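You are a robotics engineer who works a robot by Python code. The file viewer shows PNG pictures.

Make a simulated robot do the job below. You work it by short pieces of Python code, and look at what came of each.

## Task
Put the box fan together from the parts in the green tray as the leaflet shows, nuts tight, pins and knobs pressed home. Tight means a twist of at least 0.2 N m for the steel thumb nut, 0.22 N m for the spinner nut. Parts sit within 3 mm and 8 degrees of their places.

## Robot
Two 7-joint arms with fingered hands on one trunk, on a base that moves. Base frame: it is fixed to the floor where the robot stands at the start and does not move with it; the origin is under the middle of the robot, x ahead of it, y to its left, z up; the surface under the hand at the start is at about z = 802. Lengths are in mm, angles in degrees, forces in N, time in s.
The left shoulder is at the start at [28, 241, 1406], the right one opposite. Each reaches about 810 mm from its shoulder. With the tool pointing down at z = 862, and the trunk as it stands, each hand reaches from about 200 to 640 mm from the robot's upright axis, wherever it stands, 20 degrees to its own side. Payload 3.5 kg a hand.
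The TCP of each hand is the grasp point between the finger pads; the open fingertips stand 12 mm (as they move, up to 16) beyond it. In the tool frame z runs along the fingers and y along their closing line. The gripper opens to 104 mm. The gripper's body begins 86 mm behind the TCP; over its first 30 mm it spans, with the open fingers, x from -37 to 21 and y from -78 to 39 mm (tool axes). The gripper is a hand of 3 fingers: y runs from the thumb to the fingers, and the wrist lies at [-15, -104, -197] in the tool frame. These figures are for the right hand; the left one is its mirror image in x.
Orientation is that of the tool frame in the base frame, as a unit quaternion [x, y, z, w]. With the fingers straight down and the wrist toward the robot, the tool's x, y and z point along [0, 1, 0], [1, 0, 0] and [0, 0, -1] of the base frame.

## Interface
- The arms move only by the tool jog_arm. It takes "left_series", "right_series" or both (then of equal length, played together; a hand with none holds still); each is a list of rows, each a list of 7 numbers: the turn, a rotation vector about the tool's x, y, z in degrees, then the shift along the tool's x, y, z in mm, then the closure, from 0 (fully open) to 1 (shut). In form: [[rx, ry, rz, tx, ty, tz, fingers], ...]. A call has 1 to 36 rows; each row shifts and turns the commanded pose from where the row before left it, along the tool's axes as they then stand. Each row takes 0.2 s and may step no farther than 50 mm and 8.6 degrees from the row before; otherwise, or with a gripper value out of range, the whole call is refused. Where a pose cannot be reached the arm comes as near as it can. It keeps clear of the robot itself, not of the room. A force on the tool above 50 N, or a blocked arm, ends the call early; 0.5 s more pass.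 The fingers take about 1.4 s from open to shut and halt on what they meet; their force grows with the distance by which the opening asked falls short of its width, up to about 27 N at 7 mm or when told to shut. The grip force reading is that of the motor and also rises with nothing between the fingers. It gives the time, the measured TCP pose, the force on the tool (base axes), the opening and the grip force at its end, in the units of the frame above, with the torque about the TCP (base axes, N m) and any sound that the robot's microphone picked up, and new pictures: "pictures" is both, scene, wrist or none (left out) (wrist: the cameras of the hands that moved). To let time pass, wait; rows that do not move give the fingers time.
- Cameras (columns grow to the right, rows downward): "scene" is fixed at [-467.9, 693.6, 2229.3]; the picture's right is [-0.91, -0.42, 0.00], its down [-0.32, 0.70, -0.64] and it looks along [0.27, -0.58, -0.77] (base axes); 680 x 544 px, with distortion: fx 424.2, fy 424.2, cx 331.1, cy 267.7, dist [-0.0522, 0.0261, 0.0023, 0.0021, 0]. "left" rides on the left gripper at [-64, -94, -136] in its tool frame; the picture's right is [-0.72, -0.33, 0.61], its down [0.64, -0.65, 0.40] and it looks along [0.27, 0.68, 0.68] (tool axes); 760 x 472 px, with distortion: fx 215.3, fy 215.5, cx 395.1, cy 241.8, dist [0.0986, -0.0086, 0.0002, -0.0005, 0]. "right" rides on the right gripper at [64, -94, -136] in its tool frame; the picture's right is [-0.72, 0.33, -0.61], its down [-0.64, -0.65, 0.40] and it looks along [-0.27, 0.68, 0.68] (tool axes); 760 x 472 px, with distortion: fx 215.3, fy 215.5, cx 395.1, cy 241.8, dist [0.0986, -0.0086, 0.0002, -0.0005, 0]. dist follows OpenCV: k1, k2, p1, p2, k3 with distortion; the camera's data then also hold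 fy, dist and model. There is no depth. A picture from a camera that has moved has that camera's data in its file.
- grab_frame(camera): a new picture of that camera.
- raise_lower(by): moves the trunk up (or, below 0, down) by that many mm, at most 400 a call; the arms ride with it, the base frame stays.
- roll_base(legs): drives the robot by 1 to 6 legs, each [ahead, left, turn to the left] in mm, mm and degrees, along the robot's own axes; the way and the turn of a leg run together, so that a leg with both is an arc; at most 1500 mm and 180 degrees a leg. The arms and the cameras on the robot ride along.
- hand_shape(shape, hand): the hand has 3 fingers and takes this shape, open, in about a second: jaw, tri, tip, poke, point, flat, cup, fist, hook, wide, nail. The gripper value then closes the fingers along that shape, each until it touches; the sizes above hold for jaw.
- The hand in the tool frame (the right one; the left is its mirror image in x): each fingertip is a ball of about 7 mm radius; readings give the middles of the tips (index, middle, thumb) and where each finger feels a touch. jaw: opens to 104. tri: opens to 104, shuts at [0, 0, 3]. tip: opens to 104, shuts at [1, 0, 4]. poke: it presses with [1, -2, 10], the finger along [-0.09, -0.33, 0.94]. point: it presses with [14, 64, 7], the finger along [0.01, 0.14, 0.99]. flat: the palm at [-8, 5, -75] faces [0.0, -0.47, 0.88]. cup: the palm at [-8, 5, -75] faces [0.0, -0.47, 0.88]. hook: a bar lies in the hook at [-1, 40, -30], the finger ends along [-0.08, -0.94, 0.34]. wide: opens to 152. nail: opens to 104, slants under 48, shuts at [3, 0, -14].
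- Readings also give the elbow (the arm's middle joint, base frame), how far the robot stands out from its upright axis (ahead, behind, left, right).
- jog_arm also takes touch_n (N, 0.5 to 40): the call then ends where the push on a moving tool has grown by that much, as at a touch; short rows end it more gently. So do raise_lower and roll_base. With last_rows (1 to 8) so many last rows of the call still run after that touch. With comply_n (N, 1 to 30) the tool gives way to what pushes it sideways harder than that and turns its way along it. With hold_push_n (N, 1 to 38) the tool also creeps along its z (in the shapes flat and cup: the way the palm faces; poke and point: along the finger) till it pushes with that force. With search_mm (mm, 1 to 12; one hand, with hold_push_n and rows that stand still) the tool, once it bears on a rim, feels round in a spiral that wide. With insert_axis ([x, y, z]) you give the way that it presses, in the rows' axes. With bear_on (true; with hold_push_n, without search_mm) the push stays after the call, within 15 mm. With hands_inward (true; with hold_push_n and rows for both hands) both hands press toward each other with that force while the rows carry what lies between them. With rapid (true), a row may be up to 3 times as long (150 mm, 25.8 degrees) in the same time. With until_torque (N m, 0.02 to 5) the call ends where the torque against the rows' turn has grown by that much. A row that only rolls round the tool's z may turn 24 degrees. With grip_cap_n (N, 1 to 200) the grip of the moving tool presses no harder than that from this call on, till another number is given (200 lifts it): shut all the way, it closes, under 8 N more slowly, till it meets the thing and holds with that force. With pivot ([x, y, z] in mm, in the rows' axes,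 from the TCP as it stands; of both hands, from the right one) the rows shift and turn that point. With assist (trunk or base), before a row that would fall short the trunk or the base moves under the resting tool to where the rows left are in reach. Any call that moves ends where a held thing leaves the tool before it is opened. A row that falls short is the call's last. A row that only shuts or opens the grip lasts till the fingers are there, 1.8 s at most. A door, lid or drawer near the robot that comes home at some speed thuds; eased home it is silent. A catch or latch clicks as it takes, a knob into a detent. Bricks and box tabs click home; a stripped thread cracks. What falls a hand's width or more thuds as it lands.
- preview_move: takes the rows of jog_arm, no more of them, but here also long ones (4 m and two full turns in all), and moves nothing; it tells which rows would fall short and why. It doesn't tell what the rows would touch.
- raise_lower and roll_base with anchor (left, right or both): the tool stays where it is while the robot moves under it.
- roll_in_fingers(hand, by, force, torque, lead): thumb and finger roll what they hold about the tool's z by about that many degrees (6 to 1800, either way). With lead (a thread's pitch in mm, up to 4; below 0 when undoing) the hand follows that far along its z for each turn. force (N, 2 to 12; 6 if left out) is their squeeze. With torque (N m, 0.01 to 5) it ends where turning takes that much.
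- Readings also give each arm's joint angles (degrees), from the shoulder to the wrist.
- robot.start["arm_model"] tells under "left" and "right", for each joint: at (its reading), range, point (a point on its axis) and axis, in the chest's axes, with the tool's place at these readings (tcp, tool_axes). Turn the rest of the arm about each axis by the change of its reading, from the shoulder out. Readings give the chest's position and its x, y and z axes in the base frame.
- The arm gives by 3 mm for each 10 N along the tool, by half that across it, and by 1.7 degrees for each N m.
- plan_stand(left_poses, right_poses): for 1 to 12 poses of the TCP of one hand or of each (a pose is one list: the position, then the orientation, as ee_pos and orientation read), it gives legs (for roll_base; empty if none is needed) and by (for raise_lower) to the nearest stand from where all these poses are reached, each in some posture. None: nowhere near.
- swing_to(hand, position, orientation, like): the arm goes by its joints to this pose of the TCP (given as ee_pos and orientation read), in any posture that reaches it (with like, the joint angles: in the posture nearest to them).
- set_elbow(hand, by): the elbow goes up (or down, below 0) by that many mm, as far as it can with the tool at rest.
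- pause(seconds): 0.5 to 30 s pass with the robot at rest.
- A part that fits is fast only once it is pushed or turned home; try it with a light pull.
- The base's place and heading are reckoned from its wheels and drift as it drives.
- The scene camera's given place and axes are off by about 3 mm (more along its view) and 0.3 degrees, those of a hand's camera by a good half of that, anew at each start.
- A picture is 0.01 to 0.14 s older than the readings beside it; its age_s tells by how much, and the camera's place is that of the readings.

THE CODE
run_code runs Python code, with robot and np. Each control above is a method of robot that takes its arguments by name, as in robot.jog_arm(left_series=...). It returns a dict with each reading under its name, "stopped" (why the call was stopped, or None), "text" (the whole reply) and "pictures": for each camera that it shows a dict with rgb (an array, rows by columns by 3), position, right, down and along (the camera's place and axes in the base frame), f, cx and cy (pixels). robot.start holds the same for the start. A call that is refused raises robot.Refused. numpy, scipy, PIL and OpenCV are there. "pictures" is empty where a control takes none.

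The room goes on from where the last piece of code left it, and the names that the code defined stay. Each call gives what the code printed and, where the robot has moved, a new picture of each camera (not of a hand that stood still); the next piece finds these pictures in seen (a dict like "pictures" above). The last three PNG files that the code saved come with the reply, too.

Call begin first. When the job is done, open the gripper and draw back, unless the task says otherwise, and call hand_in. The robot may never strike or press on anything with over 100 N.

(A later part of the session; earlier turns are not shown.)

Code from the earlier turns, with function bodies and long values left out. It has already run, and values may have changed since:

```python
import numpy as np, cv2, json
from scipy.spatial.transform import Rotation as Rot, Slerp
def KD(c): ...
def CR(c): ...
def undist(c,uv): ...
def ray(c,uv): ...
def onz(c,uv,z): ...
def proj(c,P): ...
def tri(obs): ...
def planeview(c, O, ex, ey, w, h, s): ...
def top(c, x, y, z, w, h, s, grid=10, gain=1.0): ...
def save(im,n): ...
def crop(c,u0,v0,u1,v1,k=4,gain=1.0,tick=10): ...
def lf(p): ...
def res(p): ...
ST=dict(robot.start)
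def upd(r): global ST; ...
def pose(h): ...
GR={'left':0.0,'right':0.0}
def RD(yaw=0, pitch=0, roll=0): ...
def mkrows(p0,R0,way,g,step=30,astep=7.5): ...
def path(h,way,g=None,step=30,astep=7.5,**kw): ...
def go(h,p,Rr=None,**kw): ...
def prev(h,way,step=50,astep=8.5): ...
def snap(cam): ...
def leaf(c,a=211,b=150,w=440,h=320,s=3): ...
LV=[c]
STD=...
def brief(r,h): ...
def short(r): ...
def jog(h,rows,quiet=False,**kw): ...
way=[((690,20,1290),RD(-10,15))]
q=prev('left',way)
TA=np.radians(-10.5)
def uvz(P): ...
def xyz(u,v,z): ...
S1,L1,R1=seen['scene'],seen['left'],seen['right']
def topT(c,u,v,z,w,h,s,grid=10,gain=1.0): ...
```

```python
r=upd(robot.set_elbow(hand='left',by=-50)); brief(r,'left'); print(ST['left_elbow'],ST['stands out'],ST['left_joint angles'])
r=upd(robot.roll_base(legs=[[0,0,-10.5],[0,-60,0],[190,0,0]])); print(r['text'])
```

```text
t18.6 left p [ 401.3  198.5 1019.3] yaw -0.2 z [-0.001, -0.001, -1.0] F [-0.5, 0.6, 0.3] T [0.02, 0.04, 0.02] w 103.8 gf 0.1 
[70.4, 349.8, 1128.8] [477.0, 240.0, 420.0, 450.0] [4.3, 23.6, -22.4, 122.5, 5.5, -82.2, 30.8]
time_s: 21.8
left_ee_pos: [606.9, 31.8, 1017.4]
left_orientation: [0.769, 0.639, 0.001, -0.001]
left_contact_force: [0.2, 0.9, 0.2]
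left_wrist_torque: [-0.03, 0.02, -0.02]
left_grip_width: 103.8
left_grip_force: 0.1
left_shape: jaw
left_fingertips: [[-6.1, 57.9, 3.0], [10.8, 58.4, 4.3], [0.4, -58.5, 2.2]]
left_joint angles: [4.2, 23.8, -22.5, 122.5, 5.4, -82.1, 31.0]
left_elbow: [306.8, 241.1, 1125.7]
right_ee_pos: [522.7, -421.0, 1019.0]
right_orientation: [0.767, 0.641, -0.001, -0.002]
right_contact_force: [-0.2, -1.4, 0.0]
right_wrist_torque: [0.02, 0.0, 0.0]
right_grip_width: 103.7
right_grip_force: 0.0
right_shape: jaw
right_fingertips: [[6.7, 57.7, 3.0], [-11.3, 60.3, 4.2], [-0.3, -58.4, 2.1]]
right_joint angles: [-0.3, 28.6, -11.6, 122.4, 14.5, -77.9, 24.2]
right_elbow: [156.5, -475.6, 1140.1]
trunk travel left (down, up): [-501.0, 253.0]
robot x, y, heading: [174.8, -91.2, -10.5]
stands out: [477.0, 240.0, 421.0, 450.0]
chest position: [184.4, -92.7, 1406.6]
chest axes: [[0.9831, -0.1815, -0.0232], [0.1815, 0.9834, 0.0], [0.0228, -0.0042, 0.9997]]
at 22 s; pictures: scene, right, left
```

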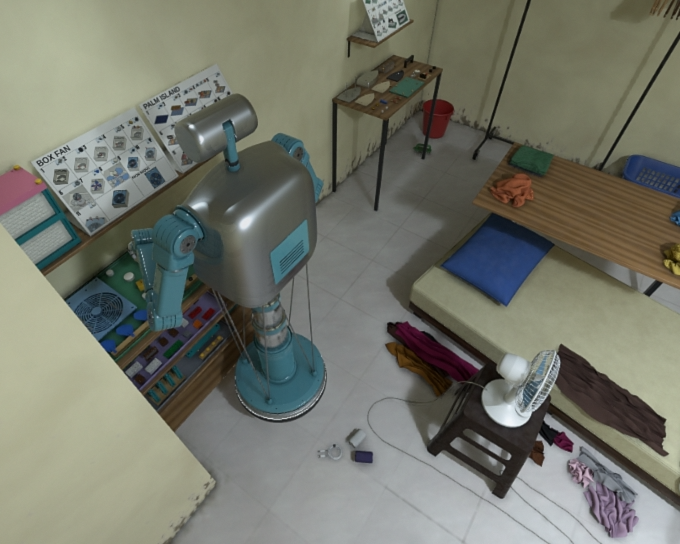

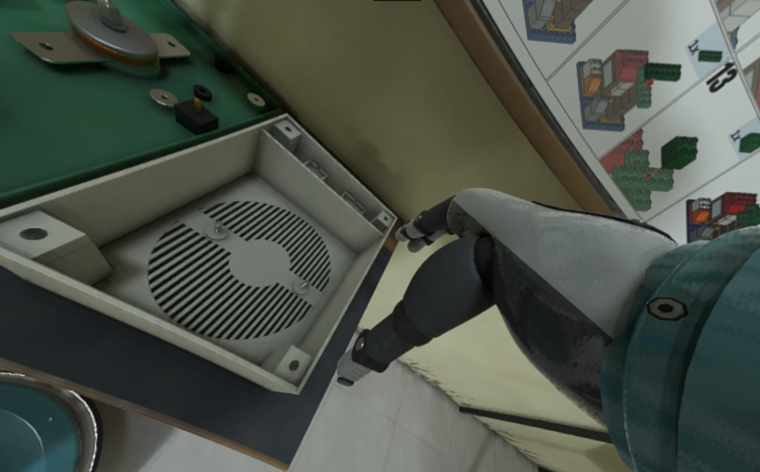

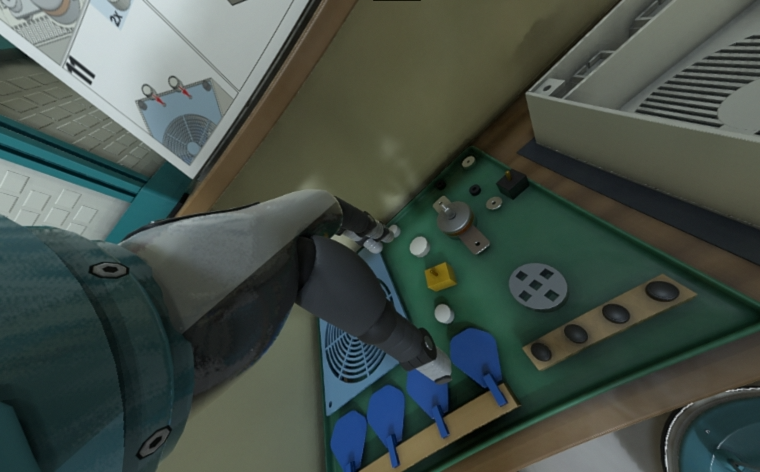

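```python
RT=Rot.from_euler('z',-TA)   # base->table
def pose(h,r=None):
    r=r or ST
    return RT.apply(np.array(r[h+'_ee_pos'],float)),RT*Rot.from_quat(r[h+'_orientation'])
def camT(c):
    d=dict(c)
    for k in('position','right','down','along'): d[k]=RT.apply(np.array(c[k],float))
    return d
def force(h,r=None): return RT.apply(np.array((r or ST)[h+'_contact_force'],float))
def torque(h,r=None): return RT.apply(np.array((r or ST)[h+'_wrist_torque'],float))
def snap(cam):
    r=robot.grab_frame(camera=cam); c=camT(r['pictures'][cam])
    if cam!='scene': c['hand']=cam
    c['poses']={h:pose(h,r if h+'_ee_pos' in r else None) for h in('left','right')}
    return c
def brief(r,h):
    p,Rr=pose(h,r); M=Rr.as_matrix()
    print('t%.1f'%r['time_s'],h,'p',np.round(p,1),'yaw %.1f'%np.degrees(np.arctan2(M[1,1],M[0,1])),'z',np.round(M[:,2],3).tolist(),'F',np.round(force(h,r),1),'T',np.round(torque(h,r),2),'w',r[h+'_grip_width'],'gf',r[h+'_grip_force'],'el',np.round(RT.apply(r[h+'_elbow'])),'STOP:'+str(r['stopped']) if r['stopped'] else '')
    for ln in r['text'].split('\n'):
        if ln.split(':')[0] not in STD: print('    >>',ln)
def body():
    b=ST['robot x, y, heading'];print('base',np.round(RT.apply([b[0],b[1],0])[:2],1),round(b[2]+10.5,1),'chest',RT.apply(ST['chest position']),ST['chest axes'][2],'out',ST['stands out'],'trunk',ST['trunk travel left (down, up)']);print(' L',ST['left_joint angles'],' R',ST['right_joint angles'])
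r=upd(robot.raise_lower(by=-120,anchor='both'));brief(r,'left');brief(r,'right');body()
```

```text
t24.2 left p [ 591.1  141.1 1019.6] yaw -0.1 z [0.003, 0.003, -1.0] F [-0.6 -0.1 -0.5] T [-0.03 -0.02 -0.01] w 103.8 gf 0.1 el [ 335.  284. 1020.] 
t24.2 right p [ 590.6 -317.7 1018.6] yaw 0.3 z [-0.004, 0.001, -1.0] F [-0.3 -0.3  0.3] T [ 0.03 -0.    0.  ] w 103.7 gf 0.1 el [ 309. -451. 1037.] 
base [188.9 -57.8] 0.0 chest [ 215.2   -58.16 1289.3 ] [0.0695, -0.0128, 0.9975] out [477.0, 240.0, 413.0, 463.0] trunk [-381.0, 373.0]
 L [19.0, 22.2, -18.6, 138.1, 13.0, -109.0, 30.3]  R [14.0, 31.0, -6.6, 137.9, 24.7, -103.3, 27.3]
at 24 s; pictures: scene
```

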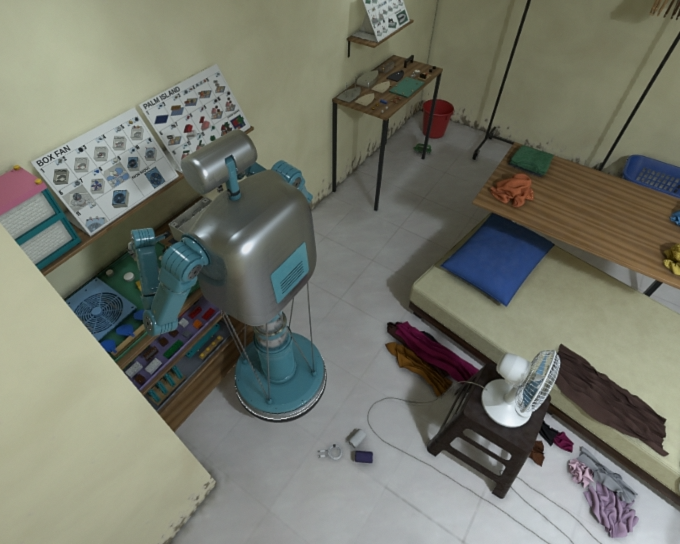

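```python
V={}
def look(name,h,p,Rr,via=None):
    way=(via or [])+[(p,Rr)]
    r=path(h,way)
    upd(robot.pause(seconds=0.5))
    V[name]=snap(h); return V[name]
look('h1','right',(600,-330,950),RD(0))
look('h2','right',(640,-260,950),RD(0))
look('h3','right',(640,-300,950),RD(30))
look('h4','right',(620,-180,950),RD(0))
save(np.vstack([np.hstack([V['h1']['rgb'],V['h2']['rgb']]),np.hstack([V['h3']['rgb'],V['h4']['rgb']])]),'a.png')
```

```text
t25.2 right p [ 600.1 -331.2  951.4] yaw 0.3 z [-0.006, -0.001, -1.0] F [ 0.1 -0.3 -0.4] T [ 0.02 -0.03  0.02] w 103.7 gf 0.0 el [ 268. -450. 1029.] 
t26.9 right p [ 640.2 -260.4  948.3] yaw -0.2 z [0.006, -0.005, -1.0] F [ 0.1  0.  -0.5] T [ 0.   -0.01  0.02] w 103.7 gf 0.0 el [ 320. -398. 1014.] 
t29.4 right p [ 639.  -298.5  950.1] yaw 30.0 z [0.0, 0.0, -1.0] F [-0.1  0.4 -0.7] T [-0.02 -0.03 -0.01] w 103.7 gf 0.1 el [ 317. -471. 1047.] 
t31.2 right p [ 620.4 -179.6  950.4] yaw -0.2 z [-0.003, -0.003, -1.0] F [-0.1  0.9 -0.1] T [-0.03  0.04 -0.04] w 103.7 gf 0.0 el [ 333. -350. 1006.]
at 32 s; pictures: scene, right, a.png
```

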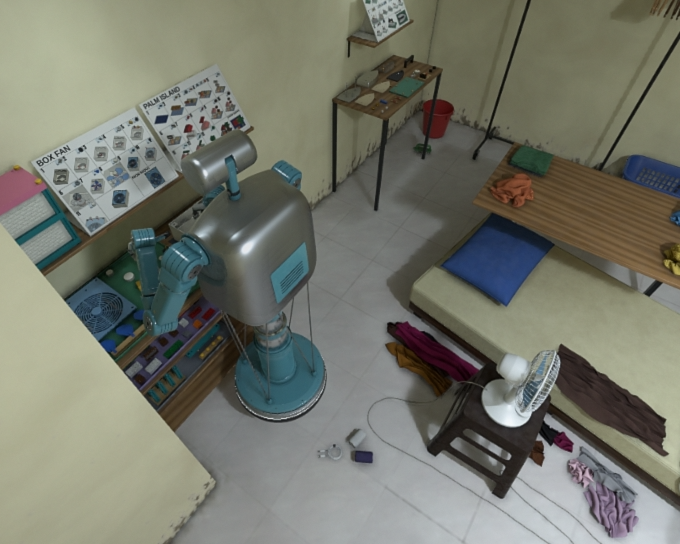

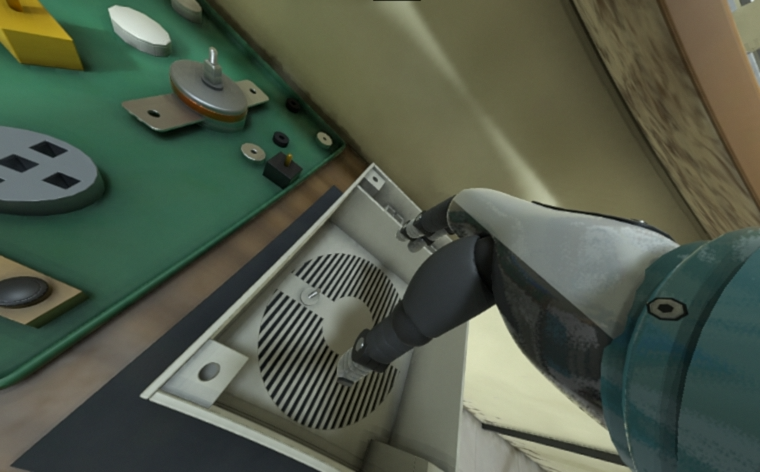

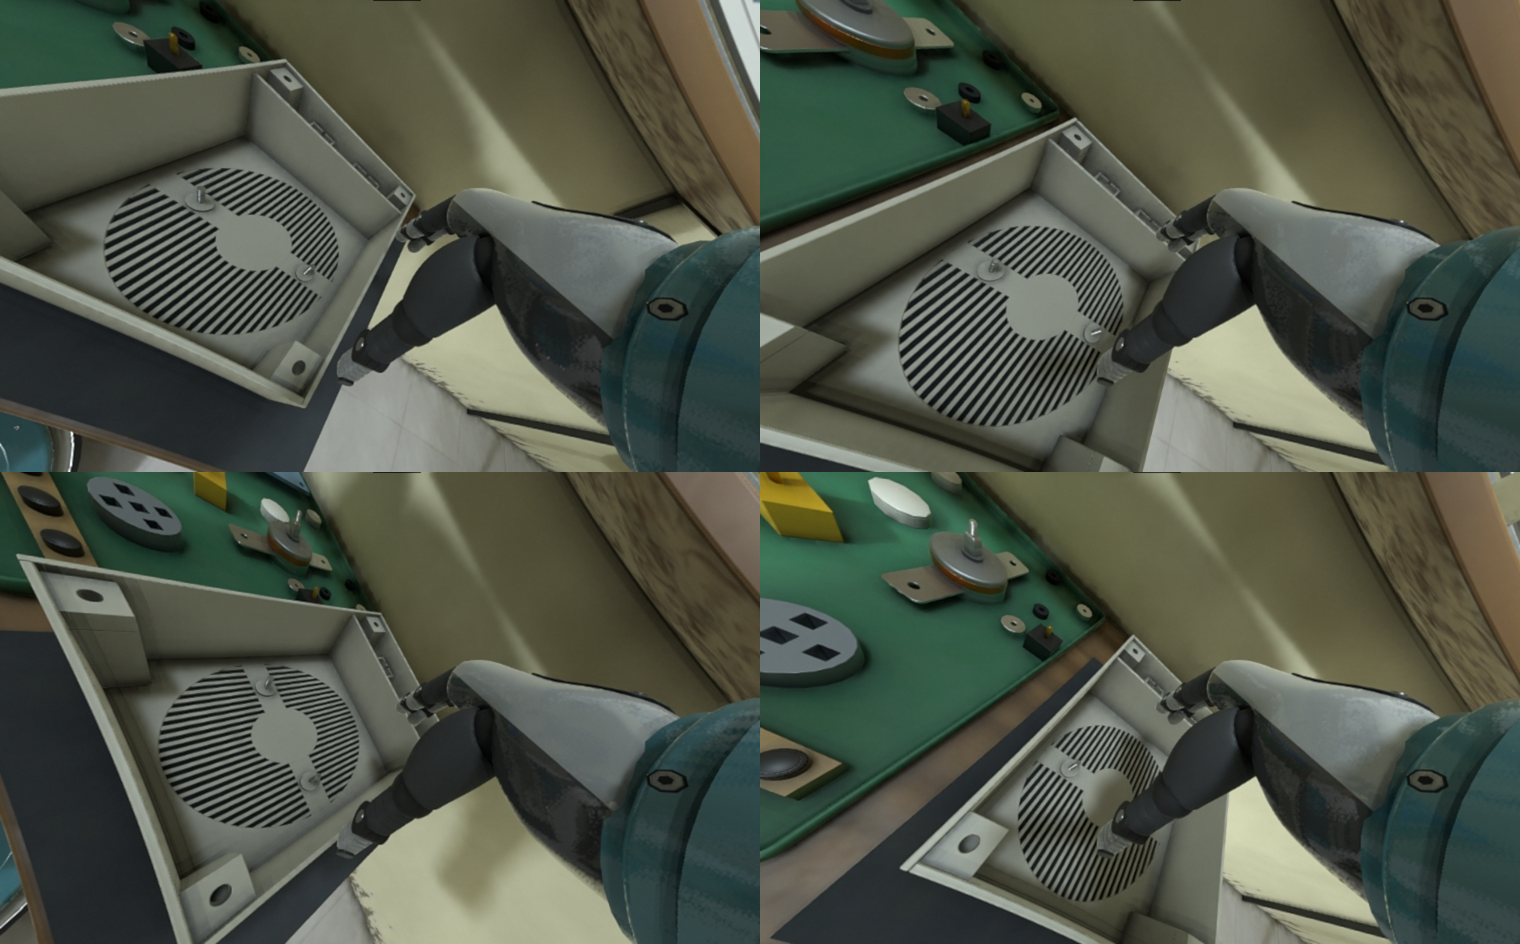

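```python
def T(obs):
    P,e=tri([(V[k],uv) for k,uv in obs.items()]); return np.round(P,1),e
print('BL corner',T({'h1':(285,60),'h2':(316,118),'h3':(381,141),'h4':(374,163)}))
print('FL corner',T({'h3':(17,82),'h4':(141,397)}))
print('hole FL',T({'h3':(90,123),'h4':(209,371)}))
print('hole FR',T({'h1':(298.5,368),'h3':(220.5,423)}))
print('hole BL',T({'h1':(290.5,79),'h2':(317,137.5),'h3':(376,152),'h4':(375.5,179)}))
print('stud L',T({'h1':(199,189),'h2':(236,263),'h3':(270,207),'h4':(317,292)}))
def mosaic(ims,nc):
    H=max(i.shape[0] for i in ims);W=max(i.shape[1] for i in ims)
    nr=(len(ims)+nc-1)//nc
    M=np.zeros((nr*(H+4),nc*(W+4),3),np.uint8)
    for k,i in enumerate(ims):
        M[(k//nc)*(H+4):(k//nc)*(H+4)+i.shape[0],(k%nc)*(W+4):(k%nc)*(W+4)+i.shape[1]]=i
    return M
save(mosaic([top(V[k],641,-225,808,200,70,3.6,10,1.4) for k in('h1','h2','h3','h4')],2),'a.png')
save(mosaic([top(V[k],785,-225,885,250,90,2.9,20,1.4) for k in('h1','h2','h3','h4')],2),'b.png')
save(top(V['h4'],770,60,815,260,300,4,20,1.5),'c.png')
```

```text
BL corner (array([ 797.3, -105.9,  903.2]), [2.3, 0.8, 0.9, 0.3])
FL corner (array([ 517.1, -107.1,  899.8]), [2.0, 1.8])
hole FL (array([ 534.3, -122.8,  893.4]), [0.6, 0.5])
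hole FR (array([ 536.3, -323.5,  881.4]), [0.3, 0.6])
hole BL (array([ 783. , -121.6,  896.3]), [1.1, 0.9, 0.2, 0.1])
stud L (array([ 632.6, -157. ,  831.7]), [4.4, 2.2, 1.6, 0.2])
at 32 s; pictures: a.png, b.png, c.png
```

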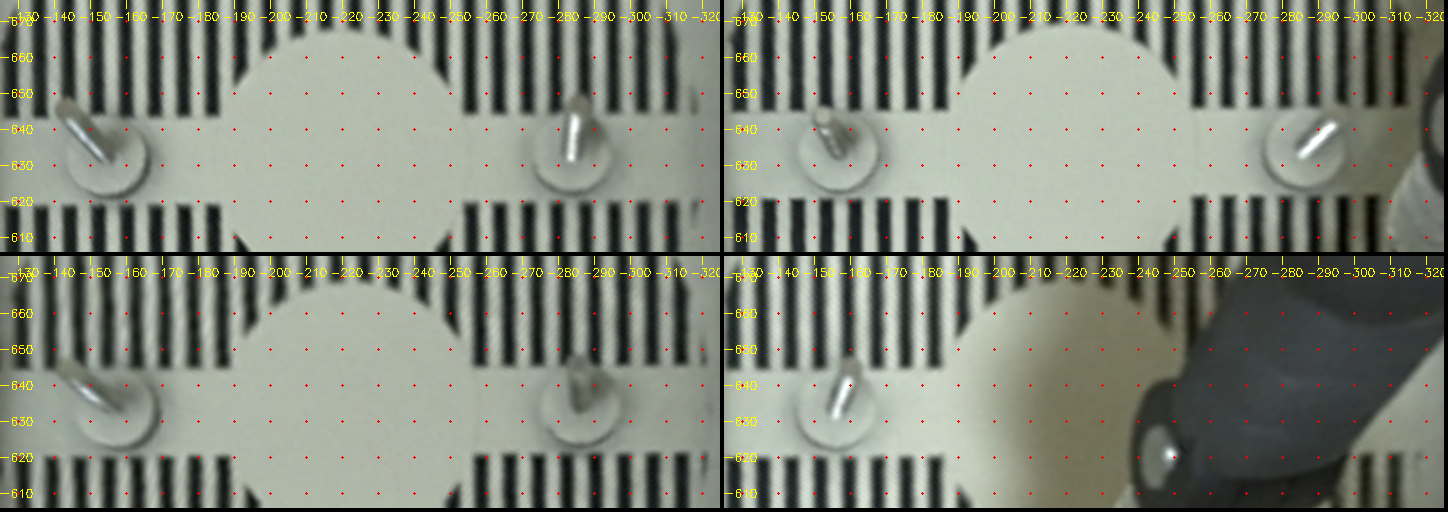

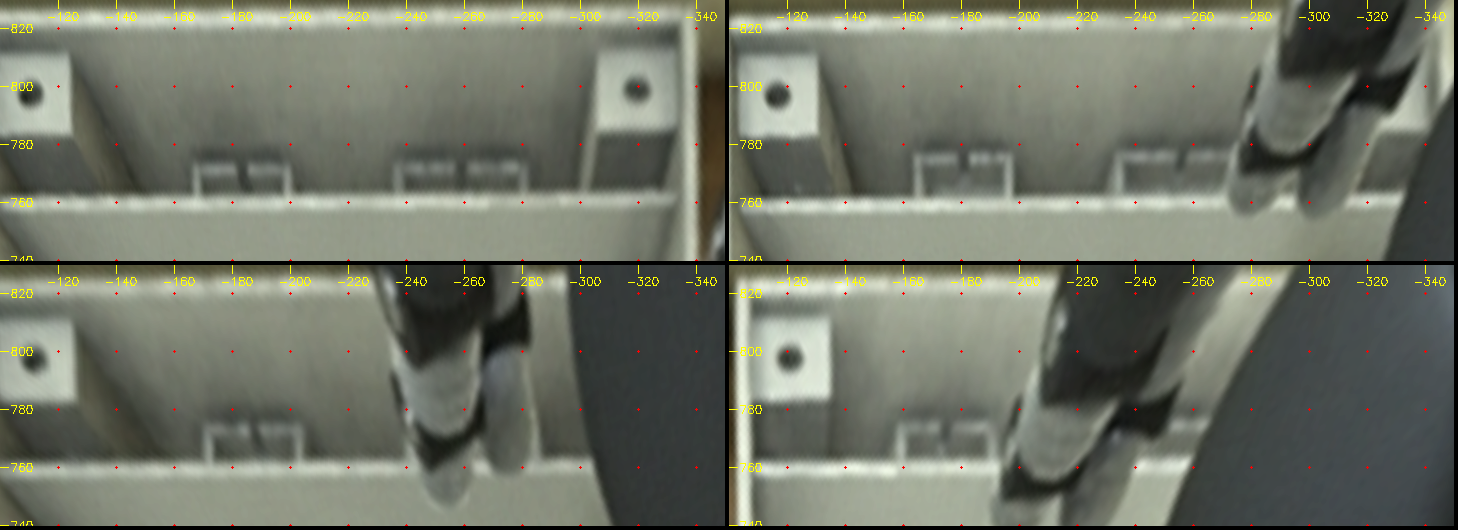

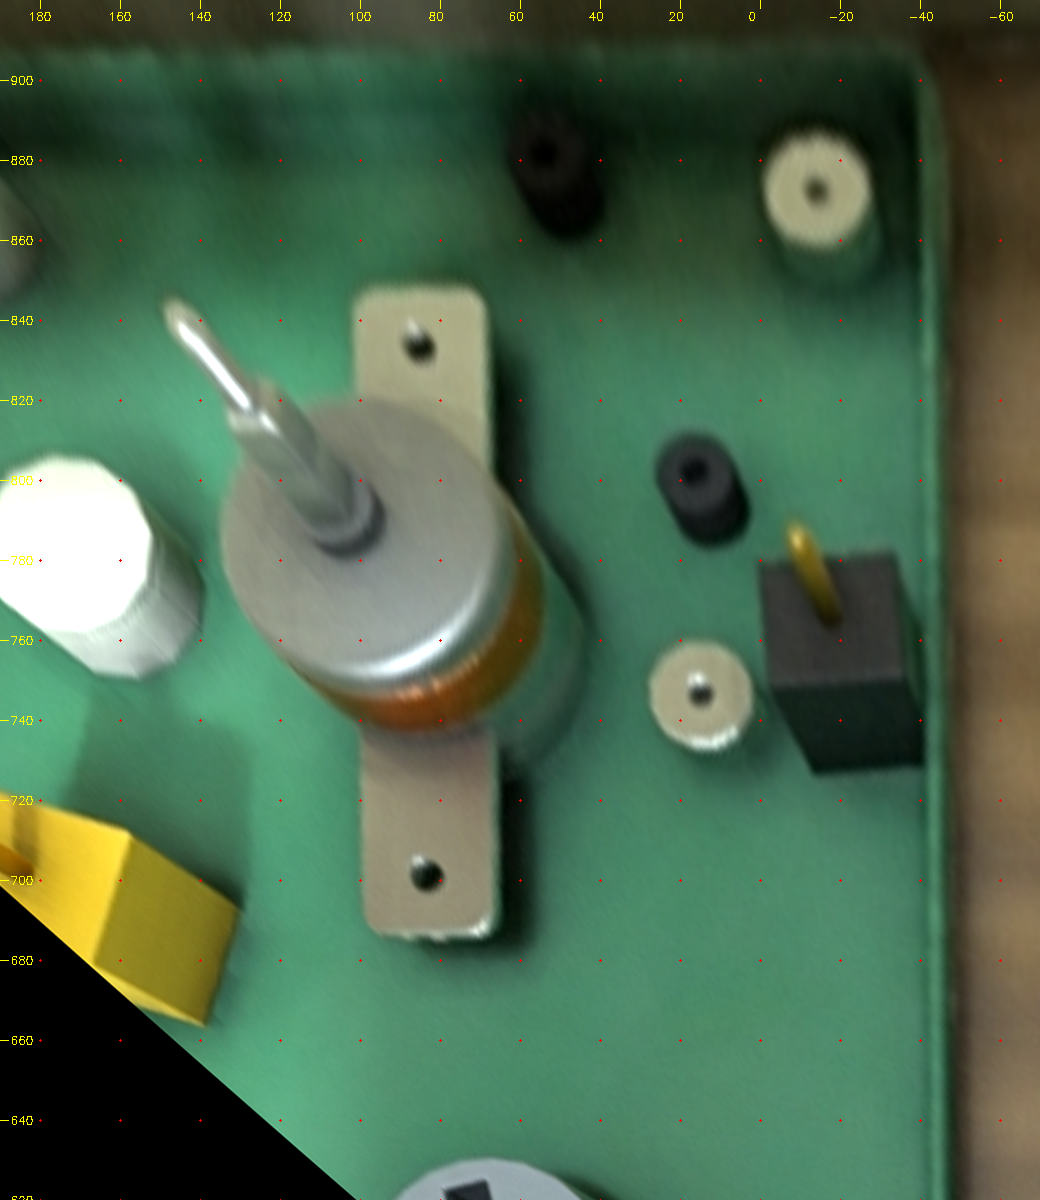

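```python
ref=snap('right');g0=cv2.cvtColor(ref['rgb'],cv2.COLOR_RGB2GRAY).astype(np.float32)
def shift(c):
    g=cv2.cvtColor(c['rgb'],cv2.COLOR_RGB2GRAY).astype(np.float32)
    out=[]
    for (a,b,cc,d) in[(100,20,330,190),(150,250,330,430)]:
        w=cv2.createHanningWindow((cc-a,d-b),cv2.CV_32F)
        out+=list(cv2.phaseCorrelate(g0[b:d,a:cc].copy(),g[b:d,a:cc].copy(),w)[0])
    return np.array(out)
for d in [(0,0,0),(10,0,0),(-10,0,0),(0,10,0),(0,-10,0),(0,0,10),(0,0,-10),(20,0,0)]:
    rows=[[0,0,0,*d,0],[0,0,0,*[-x for x in d],0]]
    r=jog('right',rows,quiet=True)
    p1,R1_=pose('right')
    c=snap('right');s1=shift(c)
    upd(robot.pause(seconds=0.6)); c=snap('right');p2,R2_=pose('right')
    print(d,p1,p2,np.degrees((RD(0).inv()*R2_).as_rotvec()),'px',s1,shift(c),'cam',c['position'], np.array(ST['right_joint angles']))
```

```text
(0, 0, 0) [ 620.46 -179.84  950.2 ] [ 620.46 -179.84  950.2 ] [ 0.31 -0.19  0.12] px [ 0.24 -0.1  -0.09 -0.36] [ 0.25 -0.13 -0.13 -0.4 ] cam [ 525.7  -115.23 1085.7 ] [ 18.3  12.6 -31.5 122.5  -1.8 -97.   33.3]
(10, 0, 0) [ 618.8  -180.76  949.9 ] [ 618.84 -180.96  949.9 ] [ 0.31 -0.19  0.12] px [ 0.69 -0.42  0.72 -1.81] [ 0.3  -0.81  0.12 -1.96] cam [ 525.06 -116.16 1086.4 ] [ 19.   13.7 -32.4 122.9  -0.9 -97.4  34.7]
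(-10, 0, 0) [ 618.93 -180.33  950.1 ] [ 619.01 -180.21  950.2 ] [ 0.31 -0.19  0.12] px [ 0.52 -0.1   0.25 -0.3 ] [ 0.24 -0.06 -0.1  -0.41] cam [ 526.01 -115.78 1085.9 ] [ 19.1  13.6 -32.4 122.7  -1.  -97.4  34.6]
(0, 10, 0) [ 618.93 -180.33  950.  ] [ 619.01 -180.21  950.2 ] [ 0.31 -0.19  0.12] px [ 0.05 -0.82 -0.03 -0.58] [ 0.22 -0.05 -0.1  -0.5 ] cam [ 526.01 -115.78 1085.9 ] [ 19.1  13.5 -32.3 122.7  -1.  -97.4  34.5]
(0, -10, 0) [ 621.06 -180.85  950.7 ] [ 620.86 -180.89  951.1 ] [ 0.4  -0.12 -0.04] px [-0.18 -0.76 -0.5  -0.82] [-0.95  0.12 -1.55  1.07] cam [ 526.99 -117.23 1086.6 ] [ 19.2  13.5 -32.2 122.6  -0.9 -97.3  34.3]
(0, 0, 10) [ 620.72 -181.22  950.9 ] [ 620.8 -181.1  950.9] [ 0.4  -0.12 -0.04] px [-1.11 -0.49 -1.78  0.61] [-1.12 -0.14 -1.75  0.68] cam [ 525.56 -116.68 1086.2 ] [ 19.1  13.4 -32.1 122.6  -1.  -97.3  34.3]
(0, 0, -10) [ 619.56 -181.02  951.2 ] [ 619.66 -181.01  951.2 ] [ 0.4  -0.12 -0.04] px [-0.88 -0.76 -1.22 -1.02] [-0.91 -0.75 -1.4  -0.43] cam [ 526.47 -116.61 1085.5 ] [ 18.9  13.4 -32.  122.7  -1.  -97.3  34.2]
(20, 0, 0) [ 619.06 -182.14  951.  ] [ 619.33 -181.98  951.  ] [ 0.4  -0.12 -0.04] px [-0.32 -0.96 -0.54 -2.53] [-0.72 -0.85 -1.16 -1.61] cam [ 526.41 -115.2  1086.2 ] [ 19.8  14.9 -33.3 122.9   0.  -97.4  36. ]
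at 43 s; pictures: scene
```

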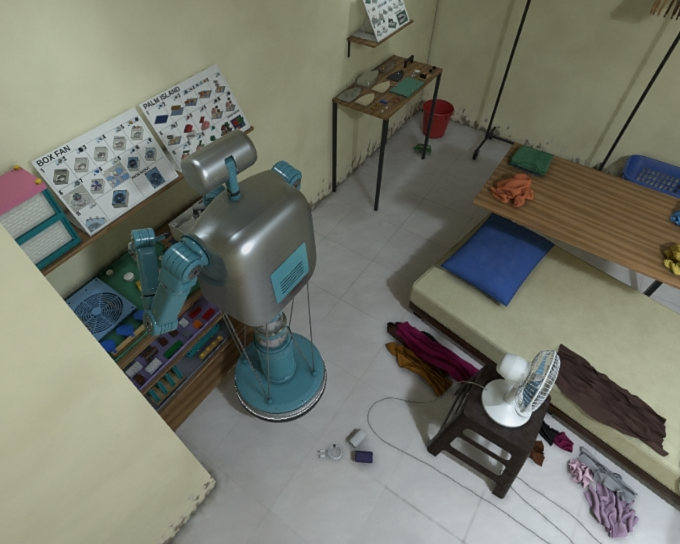

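```python
def prev(h,way,step=50,astep=8.5,quiet=False):
    p0,R0=pose(h)
    rows=mkrows(p0,R0,way,GR[h],step,astep)
    if len(rows)>36: rows=mkrows(p0,R0,way,GR[h],150,25)
    r=robot.preview_move(**{h+'_series':rows}); ok='every row' in r['text']
    if not ok and not quiet: print(r['text'].split('\n')[0])
    return ok
way=[((620,150,1000),RD(-65,15))]
if prev('left',way):
    path('left',way);V['l1']=snap('left');body()
    c=V['l1']
    p,Rr=pose('right')
    im=planeview(c,p+[-80,0,120],[1,0,0],[0,0,-1],500,400,2.4)
    for a in range(-250,251,50):
        for b in range(-200,201,50):
            cv2.circle(im,(int(600+(a+30)*2.4),int(480+(b+20)*2.4)),2,(255,0,0),-1)
    cv2.circle(im,(int(600+80*2.4),int(480+120*2.4)),5,(255,255,0),1)
    save(im,'a.png')
```

```text
t45.7 left p [618.9 148.6 999.2] yaw -65.0 z [0.109, -0.236, -0.966] F [-0.4 -0.3 -0.5] T [ 0.    0.04 -0.01] w 103.8 gf 0.0 el [ 319.  365. 1059.] 
base [188.9 -57.8] 0.0 chest [ 215.1   -58.68 1286.5 ] [0.0705, -0.0131, 0.9974] out [506.0, 240.0, 496.0, 370.0] trunk [-381.0, 373.0]
 L [17.5, 37.9, -6.3, 112.2, 78.5, -76.5, -40.4]  R [19.8, 14.9, -33.3, 122.9, 0.0, -97.4, 36.0]
at 46 s; pictures: scene, left, a.png
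```

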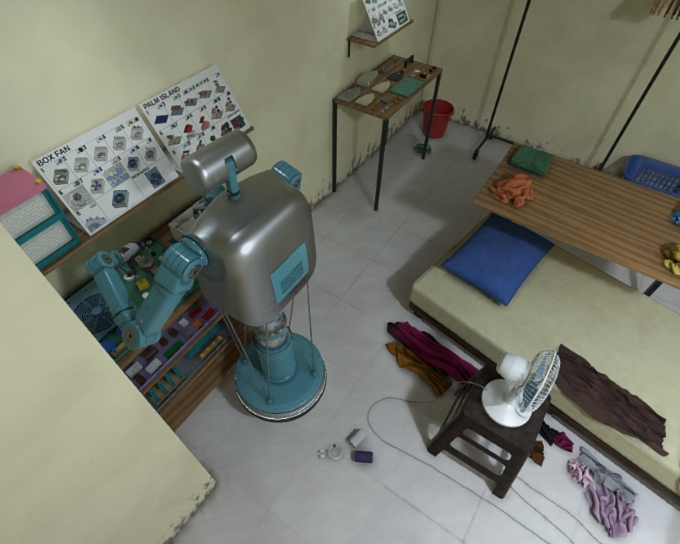

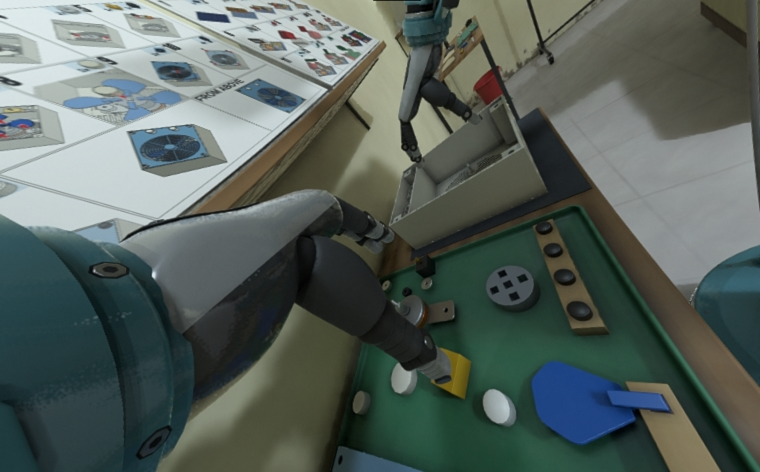

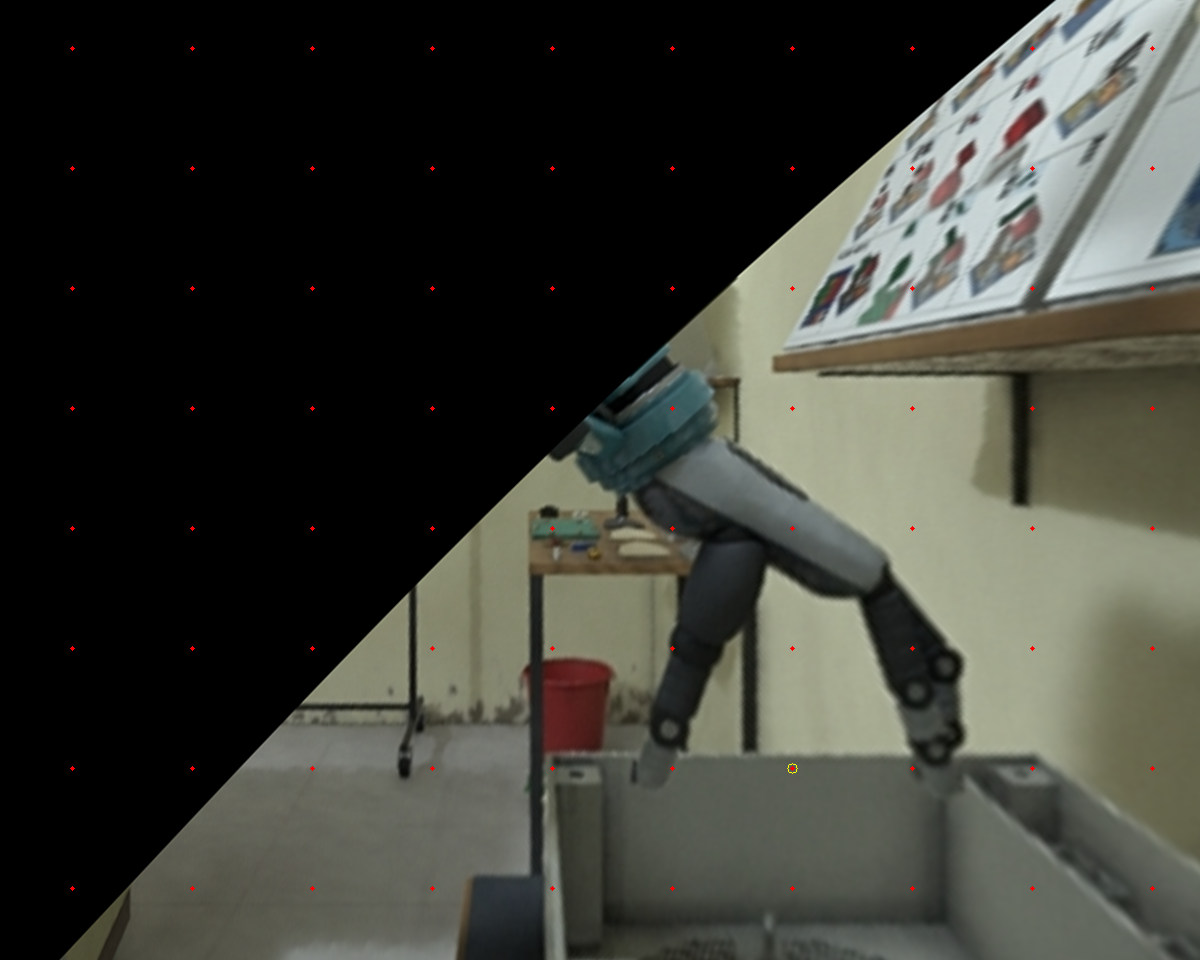

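```python
def chk(p,Rr,h):
    # clearance of wrist/hand/camera to shelf block (u>=720,z>=1118), left wall, back wall
    sx=1 if h=='right' else -1
    sp=[((-15*sx,-104,-197),55),((-10*sx,-70,-150),45),((64*sx,-94,-136),30),((0,-20,-110),35),((0,30,-75),25),((0,55,-30),22)]
    m=1e9
    for q,rad in sp:
        P=np.array(p)+Rr.apply(q)
        d=np.hypot(max(0,720-P[0]),max(0,1118-P[2]))-rad
        m=min(m,d,505-P[1]-rad,925-P[0]-rad)
    return m
def chkway(h,way):
    p0,R0=pose(h);m=1e9
    for w in way:
        p1=np.array(w[0],float);R1=w[1] if w[1] is not None else R0
        rv=(R0.inv()*R1).as_rotvec()
        for t in np.linspace(0.05,1,20): m=min(m,chk(p0+(p1-p0)*t,R0*Rot.from_rotvec(rv*t),h))
        p0,R0=p1,R1
    return m
def safe(h,way,minc=8,**kw):
    m=chkway(h,way)
    if m<minc: raise Exception('clearance %.0f'%m)
    if not prev(h,way): raise Exception('reach')
    return path(h,way,**kw)
def look(name,h,p,Rr,via=None):
    way=(via or [])+[(p,Rr)]
    try: r=safe(h,way)
    except Exception as e: print(name,'skipped',e);return None
    upd(robot.pause(seconds=0.6))
    V[name]=snap(h); return V[name]
safe('left',[((580,190,990),RD(-20,0))])
look('h5','right',(650,-290,940),RD(-30))
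look('h6','right',(620,-330,960),RD(-15,-10))
look('h7','right',(660,-300,950),RD(15,15))
look('h8','right',(660,-270,945),RD(55))
look('h9','right',(660,-240,945),RD(80))
body()
ks=[k for k in('h5','h6','h7','h8','h9') if k in V]
save(mosaic([V[k]['rgb'] for k in ks],2),'a.png')
```

```text
t47.4 left p [580.5 189.9 989. ] yaw -19.9 z [0.006, -0.0, -1.0] F [-0.2 -0.4 -0.9] T [ 0.01  0.   -0.01] w 103.8 gf 0.1 el [ 276.  357. 1047.] 
t48.8 right p [ 650.3 -289.3  939.6] yaw -30.1 z [0.002, 0.004, -1.0] F [-0.3  1.  -0.2] T [ 0.02 -0.03  0.  ] w 103.7 gf 0.1 el [ 335. -373. 1008.] 
t50.6 right p [ 620.5 -329.   962.1] yaw -15.0 z [-0.165, 0.037, -0.986] F [-0.3 -0.5 -0.3] T [-0.    0.01 -0.04] w 103.7 gf 0.0 el [ 333. -418. 1024.] 
t52.8 right p [ 658.7 -301.8  949.3] yaw 14.9 z [0.242, 0.068, -0.968] F [-0.6  0.1 -0.9] T [ 0.   -0.01 -0.05] w 103.7 gf 0.1 el [ 271. -457. 1028.] 
t55.0 right p [ 660.9 -270.5  944.2] yaw 55.2 z [0.012, -0.001, -1.0] F [ 0.3  0.6 -0.3] T [ 0.02 -0.03  0.  ] w 103.7 gf 0.0 el [ 366. -481. 1081.] 
t56.8 right p [ 659.2 -238.8  944.4] yaw 80.5 z [-0.004, -0.002, -1.0] F [-0.6 -0.   0.4] T [-0.   -0.03  0.  ] w 103.7 gf 0.1 el [ 407. -455. 1091.] 
base [188.9 -57.8] 0.0 chest [ 214.98  -58.6  1286.3 ] [0.0706, -0.013, 0.9974] out [522.0, 240.0, 493.0, 474.0] trunk [-381.0, 373.0]
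 L [7.1, 37.0, -4.8, 135.1, 38.0, -88.1, 12.1]  R [39.7, 34.2, -32.5, 91.0, 74.9, -81.6, -50.4]
at 57 s; pictures: scene, right, left, a.png
```

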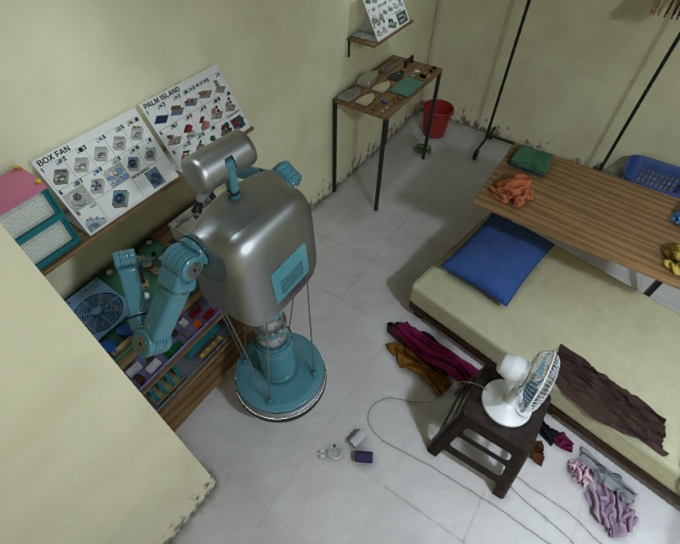

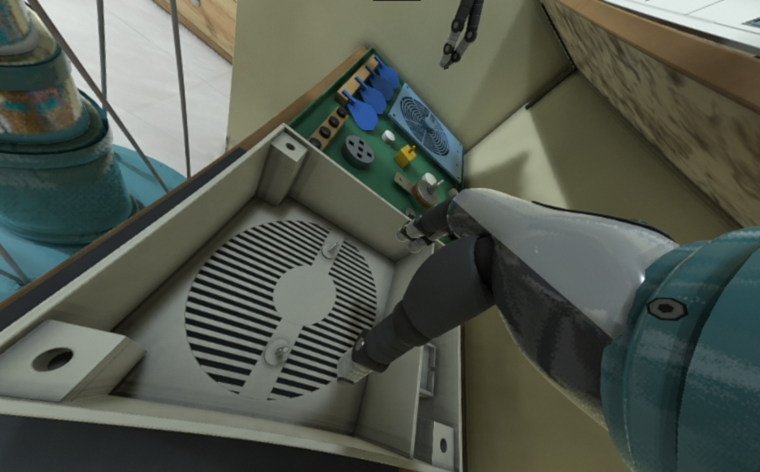

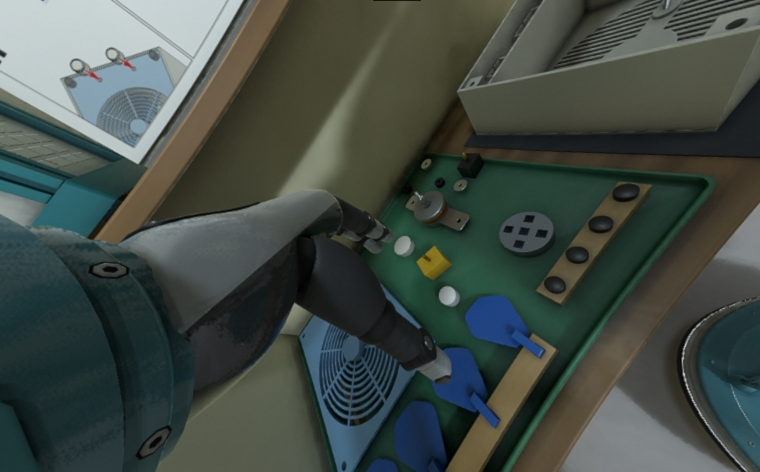

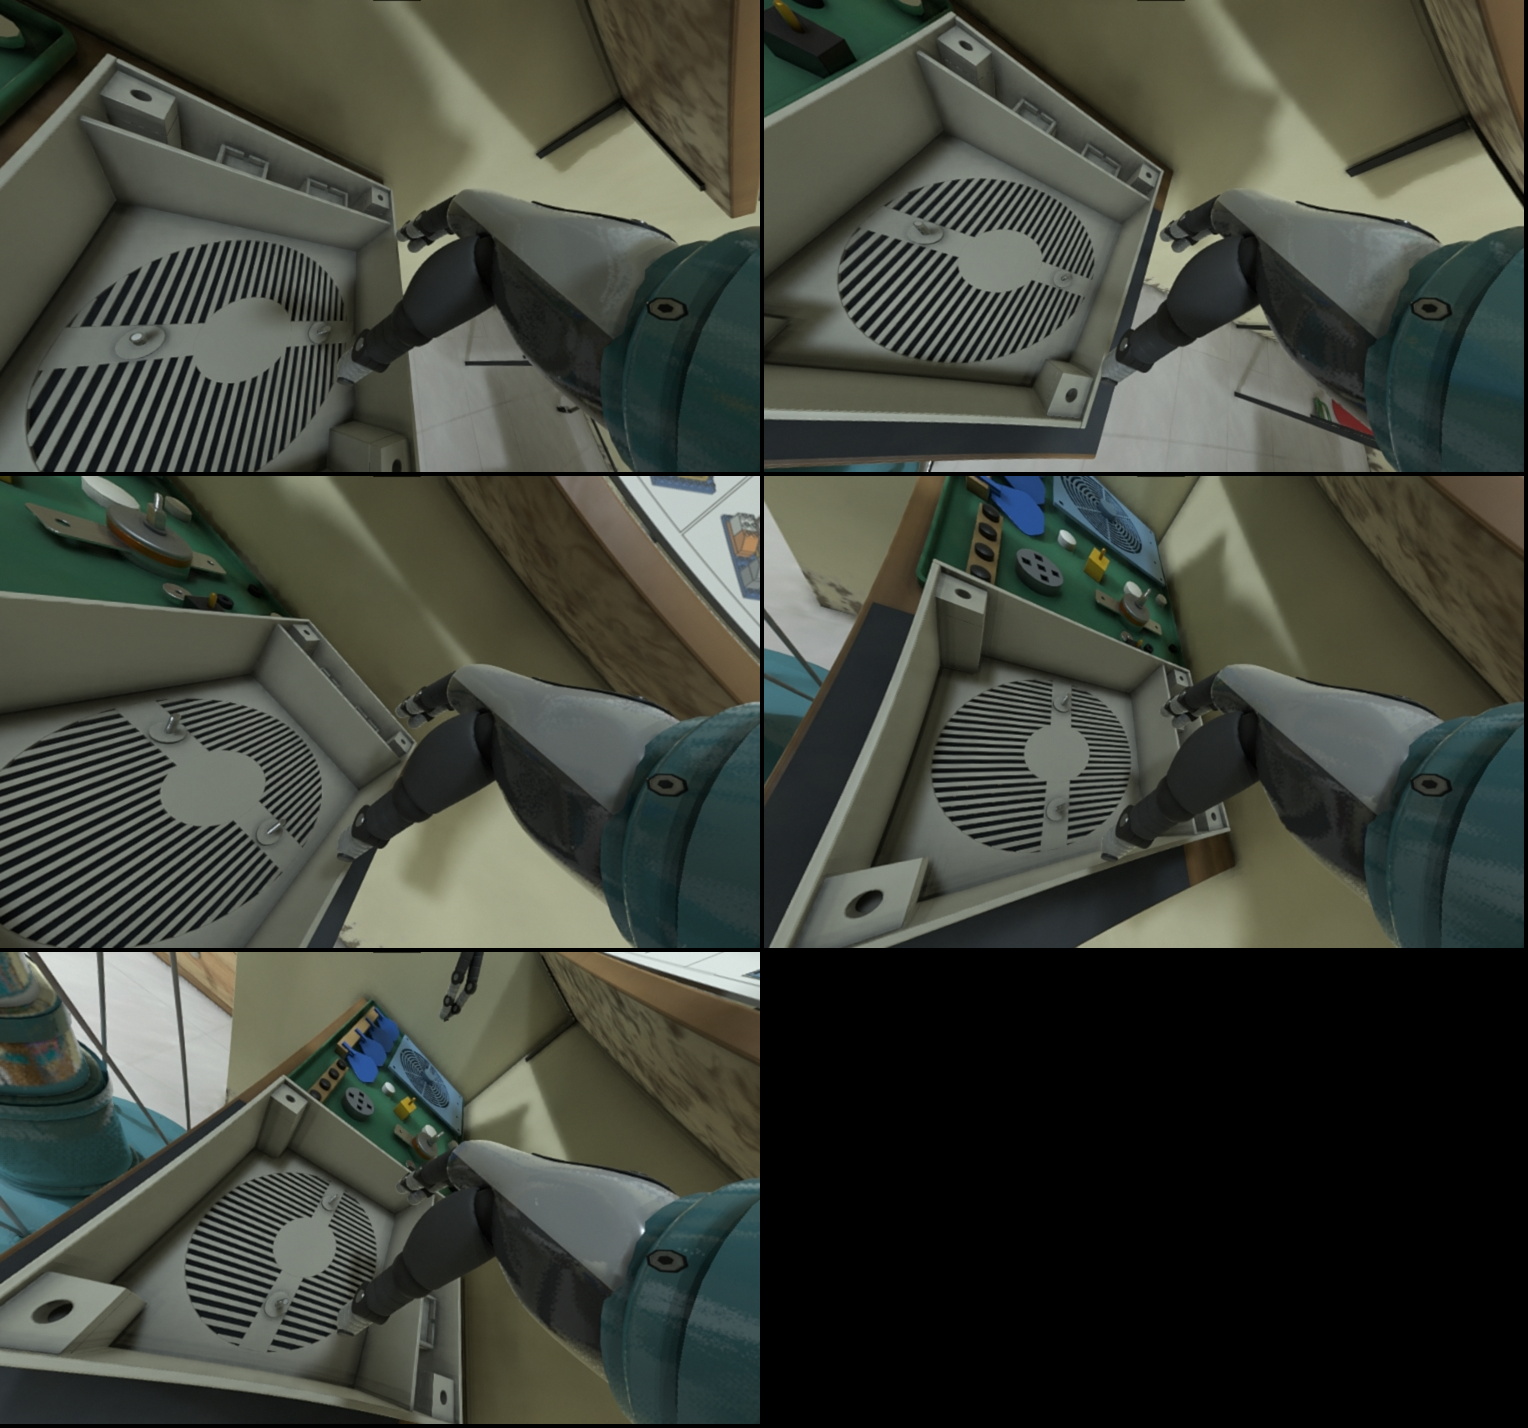

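```python
HM={}
m=np.zeros((472,760),np.uint8)
cv2.fillPoly(m,[np.array([(388,232),(410,208),(455,182),(490,182),(560,203),(660,218),(680,232),(760,220),(760,472),(600,472),(590,420),(520,360),(490,318),(440,342),(390,375),(345,394),(328,378),(335,350),(395,298),(410,265),(400,255)])],1)
HM['right']=m
m=np.zeros((472,760),np.uint8)
cv2.fillPoly(m,[np.array([(402,232),(380,208),(335,182),(300,182),(230,203),(130,218),(110,236),(0,208),(0,472),(190,472),(200,420),(270,360),(300,318),(350,342),(400,375),(445,394),(462,378),(455,350),(395,298),(380,265),(390,255)])],1)
HM['left']=m
def gray(im): return cv2.cvtColor(im,cv2.COLOR_RGB2GRAY).astype(np.float32)
def patch(c,P,half,s): return gray(planeview(c,P,[0,-1,0],[-1,0,0],2*half,2*half,s))
def visible(c,P,half,mask=True):
    g=np.array([[P[0]+a*half,P[1]+b*half,P[2]] for a in(-1,-.5,0,.5,1) for b in(-1,-.5,0,.5,1)])
    uv=proj(c,g)
    if np.isnan(uv).any() or (uv<2).any() or (uv[:,0]>757).any() or (uv[:,1]>469).any(): return False
    if mask and HM[c['hand']][uv[:,1].astype(int),uv[:,0].astype(int)].any(): return False
    return True
def ncc(c,P,tpl,half,s,srch):
    im=patch(c,P,half+srch,s)
    R_=cv2.matchTemplate(im,tpl,cv2.TM_CCOEFF_NORMED)
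    i,j=np.unravel_index(R_.argmax(),R_.shape)
    if i in(0,R_.shape[0]-1) or j in(0,R_.shape[1]-1): return None,0
    di=.5*(R_[i-1,j]-R_[i+1,j])/(R_[i-1,j]-2*R_[i,j]+R_[i+1,j]);dj=.5*(R_[i,j-1]-R_[i,j+1])/(R_[i,j-1]-2*R_[i,j]+R_[i,j+1])
    oi=(i+di-(R_.shape[0]-1)/2)/s;oj=(j+dj-(R_.shape[1]-1)/2)/s
    return np.array([P[0]-oi,P[1]-oj,P[2]]),R_[i,j]
def blob(c,P,half=9,s=4,frac=.5,bright=False):
    P=np.array(P,float)
    for it in range(3):
        im=patch(c,P,half,s)
        if bright: im=-im
        H,W=im.shape;yy,xx=np.mgrid[:H,:W];rr=np.hypot(yy-H/2+.5,xx-W/2+.5)/s
        bg=np.median(im[(rr>half*.75)&(rr<half)]);lo=np.percentile(im[rr<half*.7],5)
        th=bg-(bg-lo)*frac
        mk=((im<th)&(rr<half)).astype(np.uint8)
        n,lab,st,ce=cv2.connectedComponentsWithStats(mk)
        if n<2: return None,0
        k=1+np.argmax(st[1:,4]/(1+np.hypot(ce[1:,0]-W/2,ce[1:,1]-H/2)/s/3))
        pts=np.argwhere(lab==k)[:,::-1].astype(np.int32)
        hull=cv2.convexHull(pts);M=cv2.moments(hull)
        if M['m00']==0: return None,0
        P=P+np.array([-(M['m01']/M['m00']-H/2+.5)/s,-(M['m10']/M['m00']-W/2+.5)/s,0])
    return P,2*np.sqrt(M['m00']/np.pi)/s
# nominal mounts
def mount_from(c,h):
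    p,Rr=c['poses'][h]; return Rr.inv().apply(c['position']-p),Rr.inv()*Rot.from_matrix(CR(c))
ms=[mount_from(V[k],'right') for k in V if V[k]['hand']=='right']
print(np.array([np.r_[a,np.degrees(b.as_rotvec())] for a,b in ms]))
```

```text
[[  63.39  -94.92 -134.22  -38.7    48.    134.31]
 [  63.82  -93.79 -136.13  -38.9    47.85  134.43]
 [  62.52  -94.05 -134.27  -39.07   47.78  134.08]
 [  63.88  -95.44 -135.43  -38.75   48.03  134.28]
 [  63.59  -94.94 -136.47  -38.92   47.98  134.32]
 [  64.4   -94.4  -134.12  -38.85   47.8   134.43]
 [  63.25  -93.69 -134.95  -38.9    47.93  134.2 ]
 [  64.93  -94.34 -135.72  -38.77   47.92  134.18]
 [  63.82  -94.4  -136.06  -38.97   48.01  134.45]]
at 57 s; pictures: none, as the robot has not moved
```

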